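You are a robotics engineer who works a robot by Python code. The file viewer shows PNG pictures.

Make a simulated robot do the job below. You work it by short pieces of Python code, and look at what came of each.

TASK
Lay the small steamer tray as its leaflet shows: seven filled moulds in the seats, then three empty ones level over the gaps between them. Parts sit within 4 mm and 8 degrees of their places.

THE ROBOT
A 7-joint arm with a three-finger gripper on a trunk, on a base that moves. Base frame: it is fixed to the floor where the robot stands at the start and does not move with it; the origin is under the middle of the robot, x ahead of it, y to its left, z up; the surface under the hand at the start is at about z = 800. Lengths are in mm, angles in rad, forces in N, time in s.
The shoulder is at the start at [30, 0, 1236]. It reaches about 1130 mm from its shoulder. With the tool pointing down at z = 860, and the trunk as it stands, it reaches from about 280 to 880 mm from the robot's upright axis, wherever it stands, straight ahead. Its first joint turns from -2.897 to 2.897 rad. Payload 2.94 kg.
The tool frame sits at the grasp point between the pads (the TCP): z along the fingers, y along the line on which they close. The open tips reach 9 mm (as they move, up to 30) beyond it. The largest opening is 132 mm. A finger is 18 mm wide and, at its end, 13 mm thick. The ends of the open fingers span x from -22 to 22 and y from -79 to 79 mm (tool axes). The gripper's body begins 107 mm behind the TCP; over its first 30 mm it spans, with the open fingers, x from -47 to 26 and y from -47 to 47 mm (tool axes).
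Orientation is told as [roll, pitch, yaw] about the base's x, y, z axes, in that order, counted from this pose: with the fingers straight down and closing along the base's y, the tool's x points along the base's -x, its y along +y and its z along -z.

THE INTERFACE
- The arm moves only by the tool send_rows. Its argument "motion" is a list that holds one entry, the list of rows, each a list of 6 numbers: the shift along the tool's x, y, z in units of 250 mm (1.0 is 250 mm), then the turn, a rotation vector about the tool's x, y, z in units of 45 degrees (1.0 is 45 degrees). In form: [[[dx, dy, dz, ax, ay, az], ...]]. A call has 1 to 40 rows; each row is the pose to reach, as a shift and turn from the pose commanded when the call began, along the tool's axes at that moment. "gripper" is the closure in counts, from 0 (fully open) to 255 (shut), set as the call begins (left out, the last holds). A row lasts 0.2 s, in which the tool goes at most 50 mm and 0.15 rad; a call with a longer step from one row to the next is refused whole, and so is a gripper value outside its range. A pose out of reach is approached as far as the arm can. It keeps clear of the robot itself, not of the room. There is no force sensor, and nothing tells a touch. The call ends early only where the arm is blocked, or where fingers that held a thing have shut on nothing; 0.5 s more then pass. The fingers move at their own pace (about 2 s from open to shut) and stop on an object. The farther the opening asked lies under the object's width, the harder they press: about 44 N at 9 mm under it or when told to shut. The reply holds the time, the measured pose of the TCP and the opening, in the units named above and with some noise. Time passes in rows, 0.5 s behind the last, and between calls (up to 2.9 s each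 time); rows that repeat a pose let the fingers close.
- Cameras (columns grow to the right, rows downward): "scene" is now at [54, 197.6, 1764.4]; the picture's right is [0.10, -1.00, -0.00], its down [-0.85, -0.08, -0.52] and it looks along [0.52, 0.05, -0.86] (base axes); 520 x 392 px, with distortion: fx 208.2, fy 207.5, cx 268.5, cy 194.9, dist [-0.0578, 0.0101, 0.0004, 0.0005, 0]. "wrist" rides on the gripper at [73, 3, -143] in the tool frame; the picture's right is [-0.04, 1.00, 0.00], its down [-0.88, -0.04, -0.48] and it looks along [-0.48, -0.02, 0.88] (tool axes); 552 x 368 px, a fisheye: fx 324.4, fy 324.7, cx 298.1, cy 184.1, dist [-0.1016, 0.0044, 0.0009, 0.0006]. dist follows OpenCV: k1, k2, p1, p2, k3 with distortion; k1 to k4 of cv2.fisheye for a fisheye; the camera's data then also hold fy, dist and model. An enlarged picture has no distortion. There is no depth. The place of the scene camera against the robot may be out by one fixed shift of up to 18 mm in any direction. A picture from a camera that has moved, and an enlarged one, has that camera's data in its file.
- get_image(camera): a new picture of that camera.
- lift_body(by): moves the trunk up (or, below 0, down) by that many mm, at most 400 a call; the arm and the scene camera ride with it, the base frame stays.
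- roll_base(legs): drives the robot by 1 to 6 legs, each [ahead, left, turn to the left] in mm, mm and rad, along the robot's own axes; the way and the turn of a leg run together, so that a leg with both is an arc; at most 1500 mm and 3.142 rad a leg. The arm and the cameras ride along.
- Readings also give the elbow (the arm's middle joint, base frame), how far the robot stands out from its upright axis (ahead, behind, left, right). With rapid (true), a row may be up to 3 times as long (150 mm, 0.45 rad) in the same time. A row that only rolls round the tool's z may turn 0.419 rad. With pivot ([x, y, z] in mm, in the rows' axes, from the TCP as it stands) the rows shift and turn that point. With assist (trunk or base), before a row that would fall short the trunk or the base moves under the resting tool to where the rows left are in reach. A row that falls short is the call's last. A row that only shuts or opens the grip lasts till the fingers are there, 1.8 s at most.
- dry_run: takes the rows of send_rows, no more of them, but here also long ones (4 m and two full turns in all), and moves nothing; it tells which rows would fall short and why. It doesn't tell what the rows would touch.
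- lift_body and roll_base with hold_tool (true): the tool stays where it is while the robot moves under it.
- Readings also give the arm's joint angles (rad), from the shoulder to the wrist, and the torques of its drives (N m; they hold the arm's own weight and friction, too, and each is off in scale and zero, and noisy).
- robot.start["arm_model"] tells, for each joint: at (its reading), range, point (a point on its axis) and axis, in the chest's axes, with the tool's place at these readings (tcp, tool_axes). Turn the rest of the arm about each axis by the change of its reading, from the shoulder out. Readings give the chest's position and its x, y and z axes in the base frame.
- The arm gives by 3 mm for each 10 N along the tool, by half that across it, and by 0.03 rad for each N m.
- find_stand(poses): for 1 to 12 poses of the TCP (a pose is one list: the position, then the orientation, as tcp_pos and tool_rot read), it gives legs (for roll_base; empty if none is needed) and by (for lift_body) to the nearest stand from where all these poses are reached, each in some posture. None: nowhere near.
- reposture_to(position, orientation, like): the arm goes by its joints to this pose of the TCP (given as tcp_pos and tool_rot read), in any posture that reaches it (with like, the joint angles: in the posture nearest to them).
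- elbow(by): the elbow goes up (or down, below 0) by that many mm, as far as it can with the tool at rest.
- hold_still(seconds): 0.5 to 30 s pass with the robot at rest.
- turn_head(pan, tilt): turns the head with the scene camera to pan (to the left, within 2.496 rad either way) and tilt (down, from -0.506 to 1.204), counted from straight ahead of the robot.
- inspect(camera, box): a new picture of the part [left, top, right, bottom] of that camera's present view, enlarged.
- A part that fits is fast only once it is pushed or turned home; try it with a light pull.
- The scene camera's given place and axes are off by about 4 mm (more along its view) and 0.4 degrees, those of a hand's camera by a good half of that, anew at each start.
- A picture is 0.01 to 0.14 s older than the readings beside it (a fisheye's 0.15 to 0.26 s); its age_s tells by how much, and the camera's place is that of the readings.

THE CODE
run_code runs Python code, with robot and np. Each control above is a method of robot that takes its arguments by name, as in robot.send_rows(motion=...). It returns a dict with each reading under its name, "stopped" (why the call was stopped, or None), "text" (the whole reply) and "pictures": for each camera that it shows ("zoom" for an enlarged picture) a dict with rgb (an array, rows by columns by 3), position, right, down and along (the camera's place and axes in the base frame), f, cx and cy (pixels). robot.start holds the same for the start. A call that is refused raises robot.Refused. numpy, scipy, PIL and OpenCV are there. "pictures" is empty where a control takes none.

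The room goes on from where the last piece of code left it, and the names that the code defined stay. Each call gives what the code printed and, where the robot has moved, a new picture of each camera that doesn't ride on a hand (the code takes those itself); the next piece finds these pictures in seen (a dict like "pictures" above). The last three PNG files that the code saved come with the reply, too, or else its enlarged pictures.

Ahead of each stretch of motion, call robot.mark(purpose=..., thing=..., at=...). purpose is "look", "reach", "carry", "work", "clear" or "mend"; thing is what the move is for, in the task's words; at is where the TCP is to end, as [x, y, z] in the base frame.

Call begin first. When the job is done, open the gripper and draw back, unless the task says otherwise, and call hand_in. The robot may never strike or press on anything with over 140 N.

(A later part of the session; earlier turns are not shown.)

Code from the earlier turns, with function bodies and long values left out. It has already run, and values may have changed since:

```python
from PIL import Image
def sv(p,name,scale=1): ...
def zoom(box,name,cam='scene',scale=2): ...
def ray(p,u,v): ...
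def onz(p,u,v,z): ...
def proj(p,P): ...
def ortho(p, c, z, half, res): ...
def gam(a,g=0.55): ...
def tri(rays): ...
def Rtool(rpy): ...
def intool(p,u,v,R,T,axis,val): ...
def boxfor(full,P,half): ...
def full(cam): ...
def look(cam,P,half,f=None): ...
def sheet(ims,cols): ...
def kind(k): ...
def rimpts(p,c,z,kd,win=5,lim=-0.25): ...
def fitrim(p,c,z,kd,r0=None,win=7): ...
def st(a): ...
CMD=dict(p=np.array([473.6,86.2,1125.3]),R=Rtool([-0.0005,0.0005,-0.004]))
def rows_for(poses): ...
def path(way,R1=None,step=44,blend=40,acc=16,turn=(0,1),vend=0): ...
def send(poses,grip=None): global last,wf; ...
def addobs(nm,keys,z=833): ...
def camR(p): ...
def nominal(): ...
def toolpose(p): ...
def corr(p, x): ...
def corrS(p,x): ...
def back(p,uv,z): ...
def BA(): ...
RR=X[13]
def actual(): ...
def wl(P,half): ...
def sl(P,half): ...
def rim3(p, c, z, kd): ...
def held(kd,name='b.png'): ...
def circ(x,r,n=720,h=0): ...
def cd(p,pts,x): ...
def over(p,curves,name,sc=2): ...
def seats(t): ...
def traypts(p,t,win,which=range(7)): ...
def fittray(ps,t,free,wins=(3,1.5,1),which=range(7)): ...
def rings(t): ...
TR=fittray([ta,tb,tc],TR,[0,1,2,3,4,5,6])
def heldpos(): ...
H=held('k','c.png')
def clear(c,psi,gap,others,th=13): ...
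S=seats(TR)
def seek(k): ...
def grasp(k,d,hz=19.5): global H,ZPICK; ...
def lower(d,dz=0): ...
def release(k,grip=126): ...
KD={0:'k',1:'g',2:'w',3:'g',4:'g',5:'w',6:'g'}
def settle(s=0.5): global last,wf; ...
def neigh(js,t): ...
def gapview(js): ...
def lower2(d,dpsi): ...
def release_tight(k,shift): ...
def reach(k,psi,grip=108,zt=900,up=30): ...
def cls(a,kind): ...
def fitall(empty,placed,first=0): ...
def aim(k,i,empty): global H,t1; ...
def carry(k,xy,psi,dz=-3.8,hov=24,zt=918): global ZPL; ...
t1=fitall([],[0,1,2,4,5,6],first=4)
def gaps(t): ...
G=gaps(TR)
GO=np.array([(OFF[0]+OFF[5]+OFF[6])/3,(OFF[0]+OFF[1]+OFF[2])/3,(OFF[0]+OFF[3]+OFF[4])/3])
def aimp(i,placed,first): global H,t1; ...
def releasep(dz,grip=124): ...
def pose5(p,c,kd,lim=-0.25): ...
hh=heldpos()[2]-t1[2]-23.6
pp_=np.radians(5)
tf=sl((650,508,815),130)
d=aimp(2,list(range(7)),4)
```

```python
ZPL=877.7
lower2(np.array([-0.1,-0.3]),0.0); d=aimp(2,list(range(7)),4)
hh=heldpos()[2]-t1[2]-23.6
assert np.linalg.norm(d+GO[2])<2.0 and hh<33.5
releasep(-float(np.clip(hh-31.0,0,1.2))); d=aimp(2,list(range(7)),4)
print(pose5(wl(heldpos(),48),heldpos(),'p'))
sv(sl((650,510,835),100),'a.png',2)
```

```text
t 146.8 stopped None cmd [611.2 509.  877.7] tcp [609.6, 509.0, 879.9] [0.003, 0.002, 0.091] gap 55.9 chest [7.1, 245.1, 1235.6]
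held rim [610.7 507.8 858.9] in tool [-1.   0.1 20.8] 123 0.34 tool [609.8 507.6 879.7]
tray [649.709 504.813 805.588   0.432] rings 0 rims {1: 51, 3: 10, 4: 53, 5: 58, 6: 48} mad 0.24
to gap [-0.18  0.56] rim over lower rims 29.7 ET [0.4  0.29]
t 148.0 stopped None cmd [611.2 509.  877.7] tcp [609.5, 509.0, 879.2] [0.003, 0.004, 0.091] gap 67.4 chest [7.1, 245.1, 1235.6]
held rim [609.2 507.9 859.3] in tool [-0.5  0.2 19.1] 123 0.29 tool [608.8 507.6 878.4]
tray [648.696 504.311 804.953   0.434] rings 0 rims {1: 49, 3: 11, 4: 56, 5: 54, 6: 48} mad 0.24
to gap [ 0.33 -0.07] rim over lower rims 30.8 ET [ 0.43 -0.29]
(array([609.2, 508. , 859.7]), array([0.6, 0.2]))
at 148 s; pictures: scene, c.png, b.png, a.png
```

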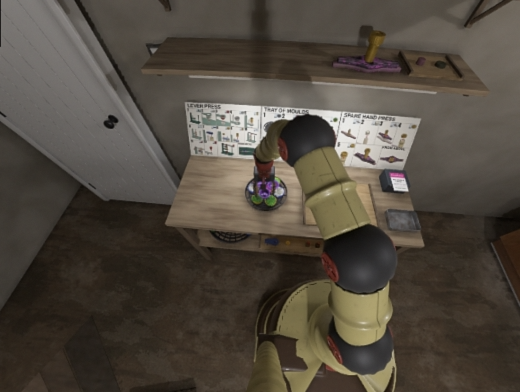

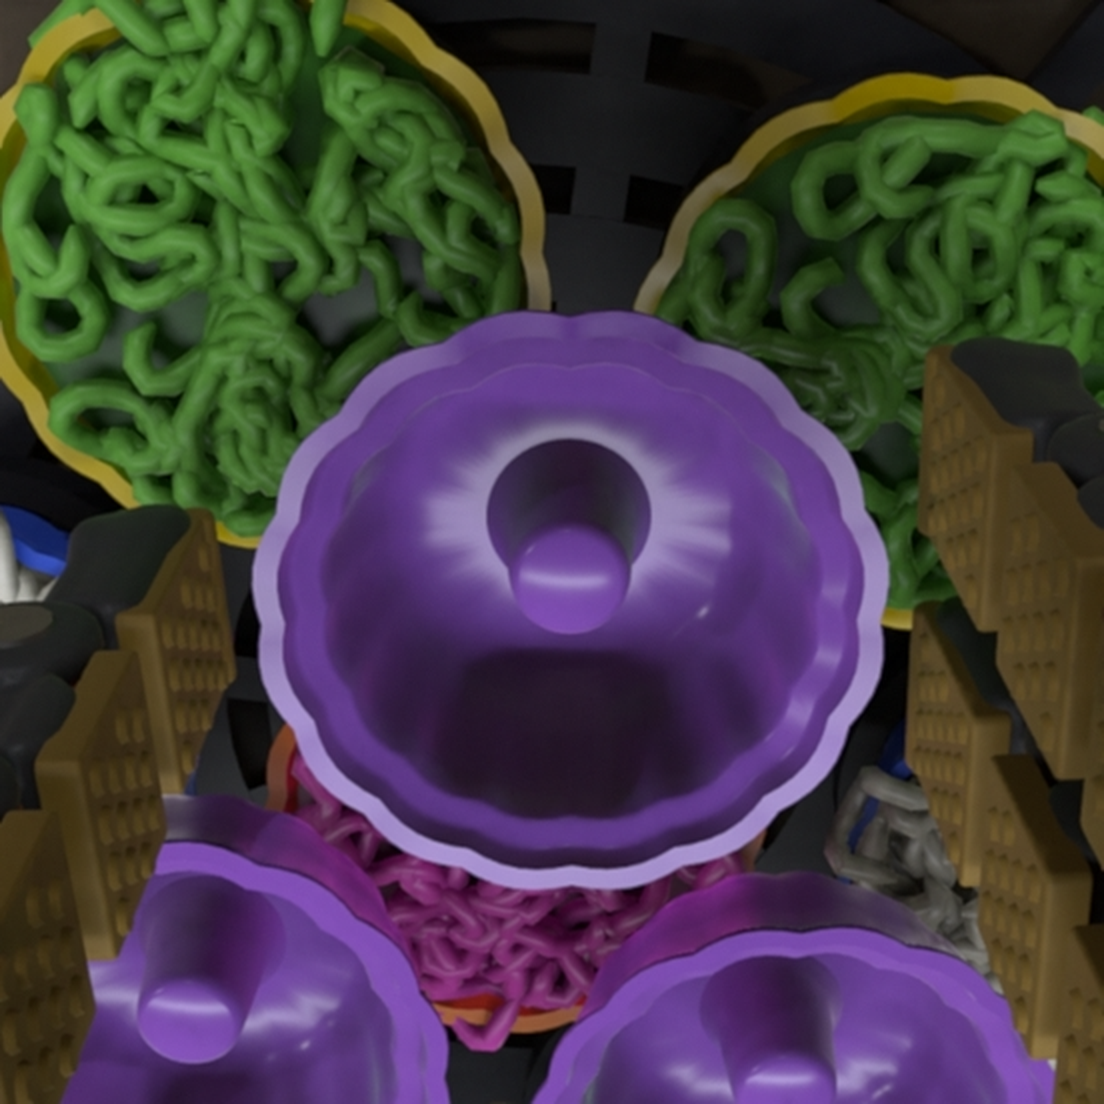

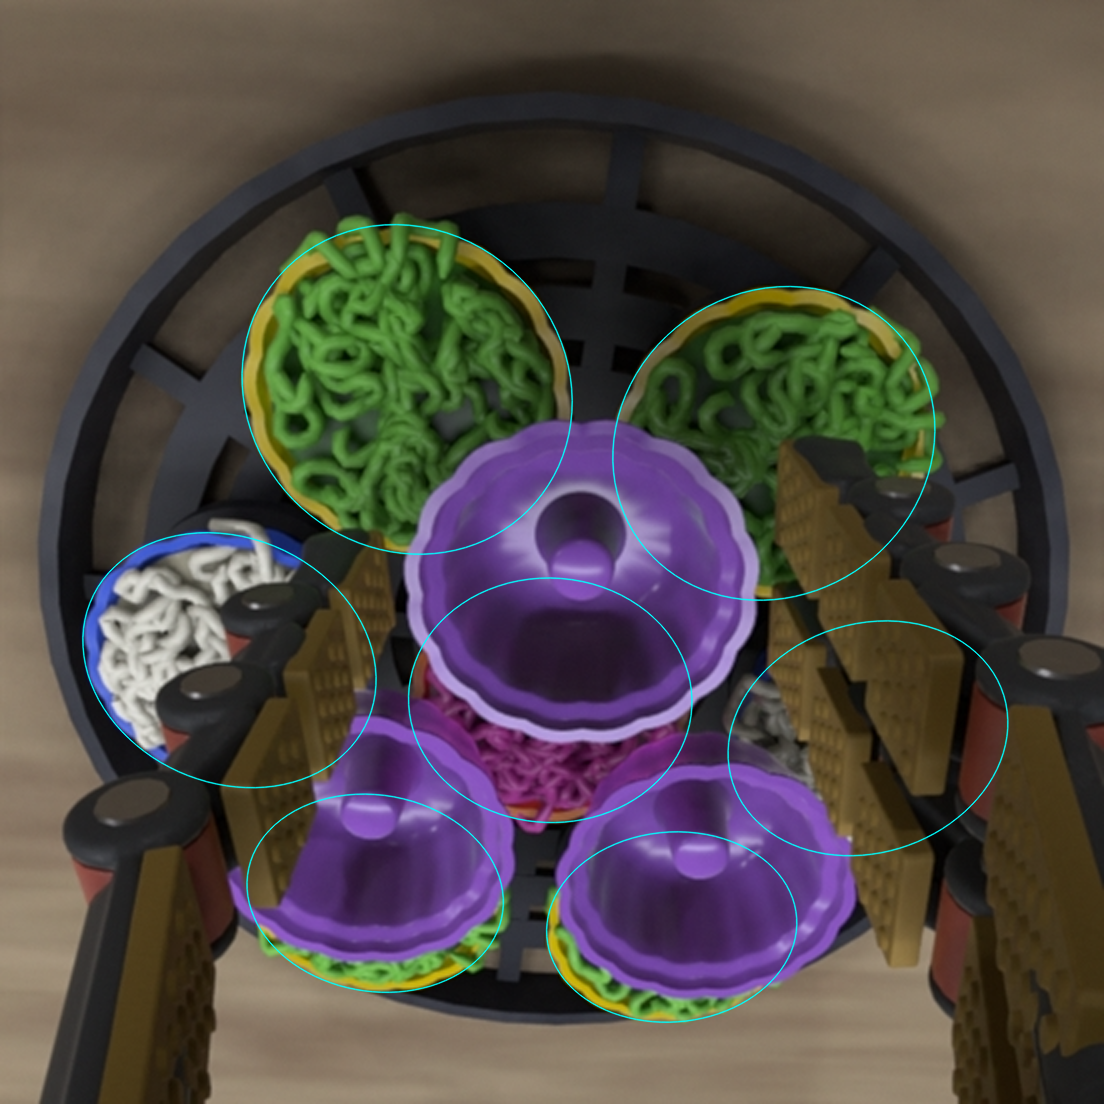

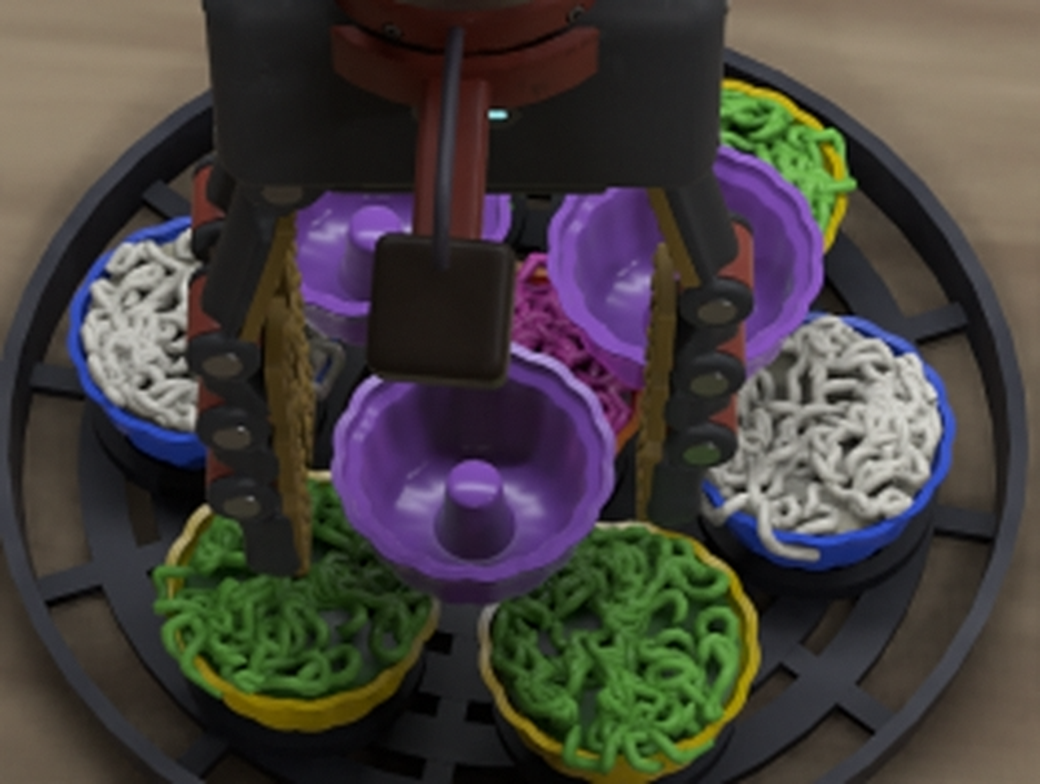

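```python
robot.mark(purpose='clear',thing='steamer tray',at=[535,495,1090])
p0=CMD['p']
ps=path([(p0[0],p0[1],975),(537,497,1089)],blend=45,acc=10); send(ps+ps[-1:],0)
t1=fitall([],[1,2,3,4,5,6],first=4); N=neigh(range(1,7),t1)
for i in range(3):
    c=np.r_[gaps(t1)[i],t1[2]+53.6];p=wl(c,42);f=fitrim(p,c,c[2],'p',RR,win=3);print('empty',i,(f['c']-c[:2]).round(1),f['n'],pose5(p,c,'p')[1])
te=wl((*TR[:2],815),130); Image.fromarray(ortho(te,t1[:2],830,135,4)).save('a.png')
tf=sl((650,508,815),135); sv(tf,'c.png',2)
for i in range(3):
    f=fitrim(tf,G[i],857.6,'p',RR,win=3); print('scene empty',i,(f['c']-G[i]+[0.27,0.28]).round(1),f['n'],round(f['sd'],2))
for i in range(1,7):
    f=fitrim(tf,S[i],827.7,KD[i],RR,win=4); print('scene',i,f and ((f['c']-S[i]+[0.27,0.28]).round(1),f['n']))
over(te,[circ(np.r_[seats(t1)[j],t1[2]+23.6,0,0],30,90) for j in range(7)]+[circ(np.r_[g_,t1[2]+53.6,0,0],30,90) for g_ in gaps(t1)]+[circ(np.r_[t1[:2],t1[2]+5.5,0,0],115,120)],'b.png')
```

```text
t 150.3 stopped None cmd [ 537.  497. 1089.] tcp [535.2, 495.7, 1090.4] [-0.001, -0.001, 0.086] gap 132.1 chest [5.8, 246.2, 1235.0]
tray [646.211 503.45  808.661   0.433] rings 0 rims {1: 61, 2: 68, 3: 47, 4: 77, 5: 78, 6: 56} mad 0.23
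1 [0.25 1.63] 62
2 [1.1  0.03] 69
3 [-0.46 -0.55] 46
4 [-1.04 -0.3 ] 74
5 [0.54 0.45] 75
6 [-0.67 -1.11] 52
empty 0 [-0.6 -0.5] 118 [0.3 0.1]
empty 1 [ 0.6 -0.6] 116 [ 0.4 -0.7]
empty 2 [0.2 0.3] 129 [-0.   0.1]
scene empty 0 [-0.6 -0.6] 95 0.37
scene empty 1 [ 0.6 -0.6] 101 0.39
scene empty 2 [1. 0.] 105 0.33
scene 1 (array([0.3, 1.3]), 44)
scene 2 (array([1.4, 0.3]), 62)
scene 3 (array([-1.4, -0.7]), 35)
scene 4 (array([-1.5, -0.7]), 42)
scene 5 (array([0.9, 0. ]), 59)
scene 6 (array([-0.6, -1.5]), 46)
at 150 s; pictures: scene, a.png, c.png, b.png
```

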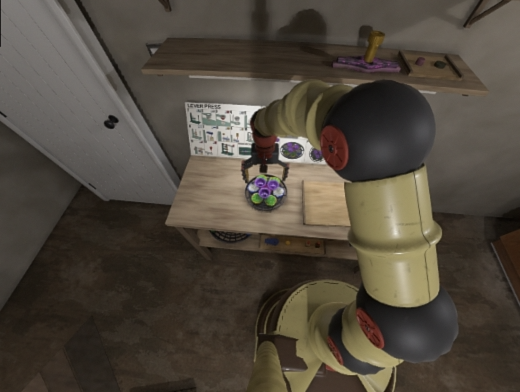

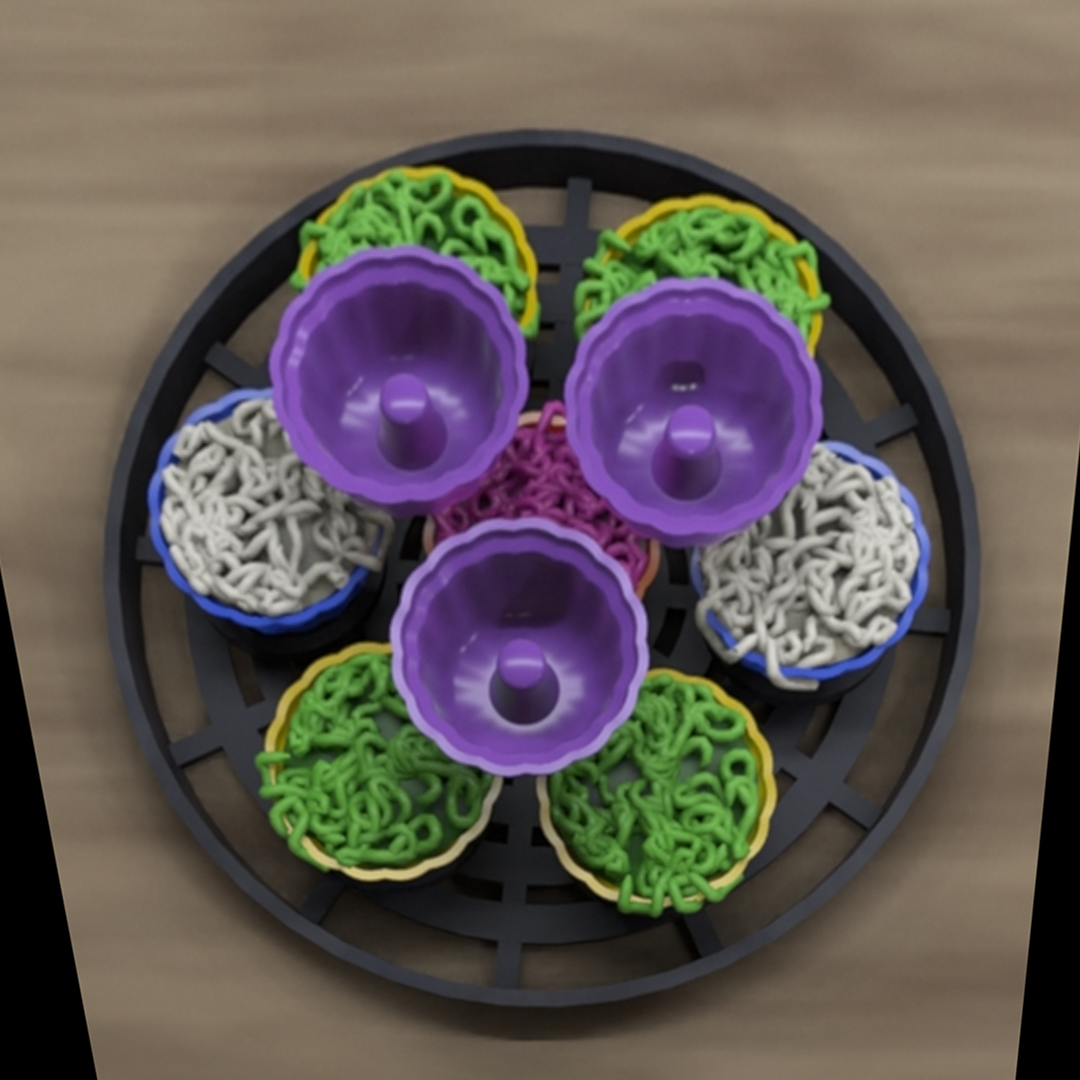

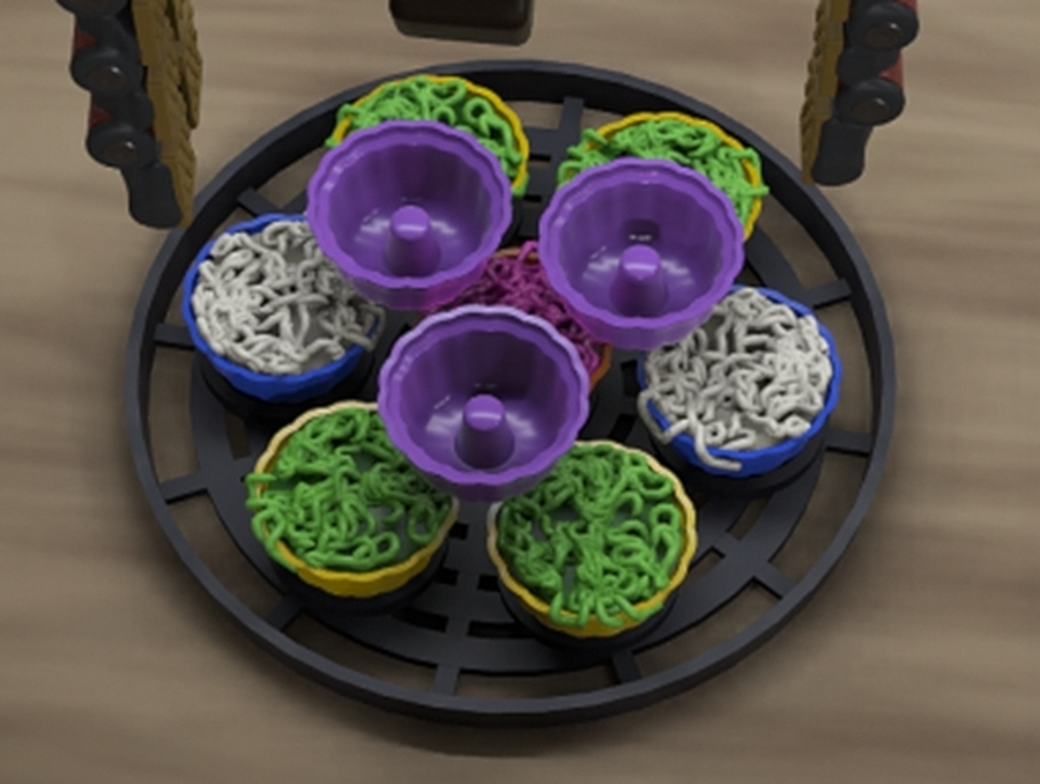

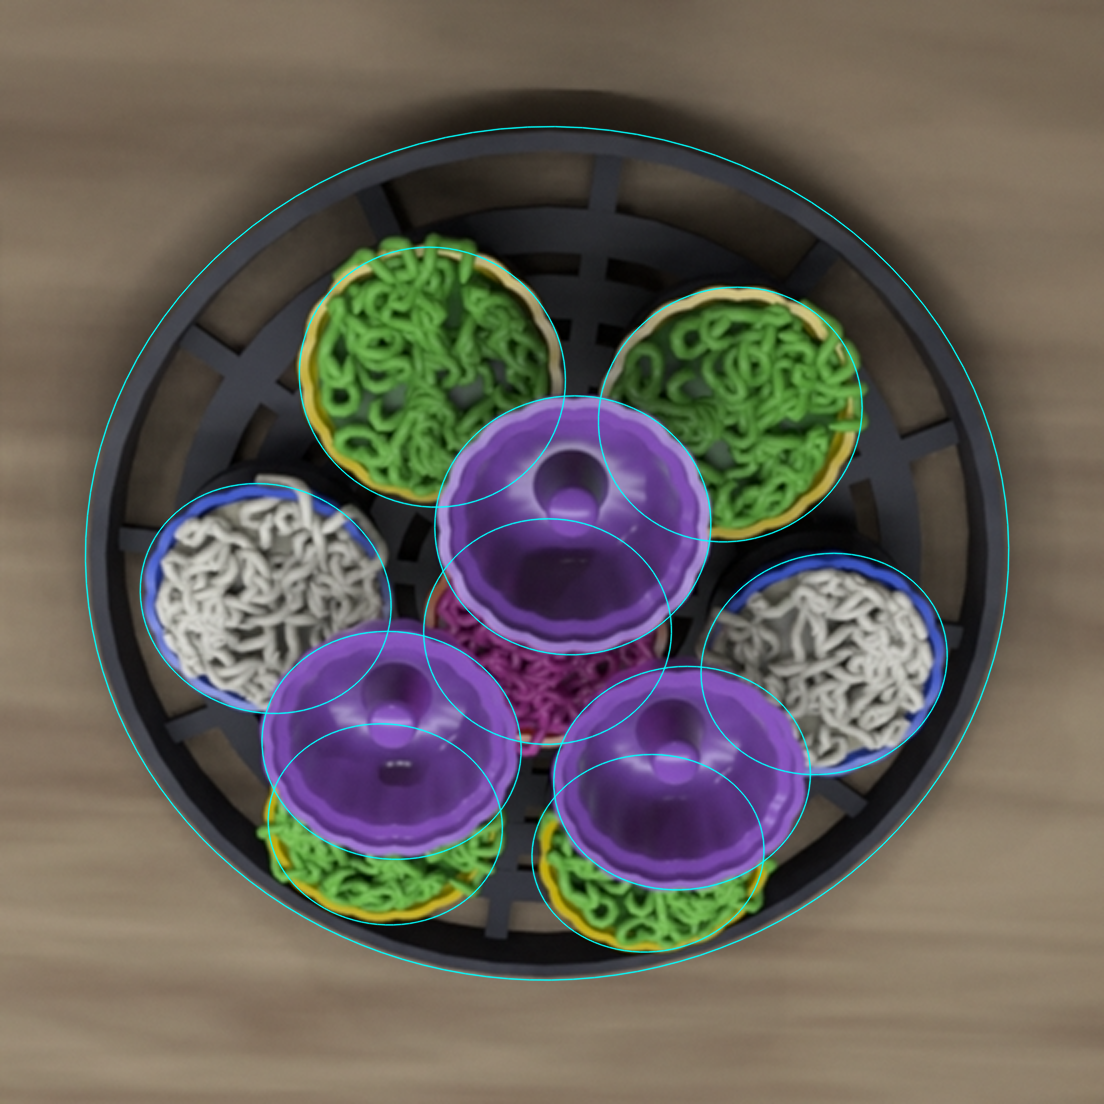

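Request:
hand_in()

```text
Handed in.
```

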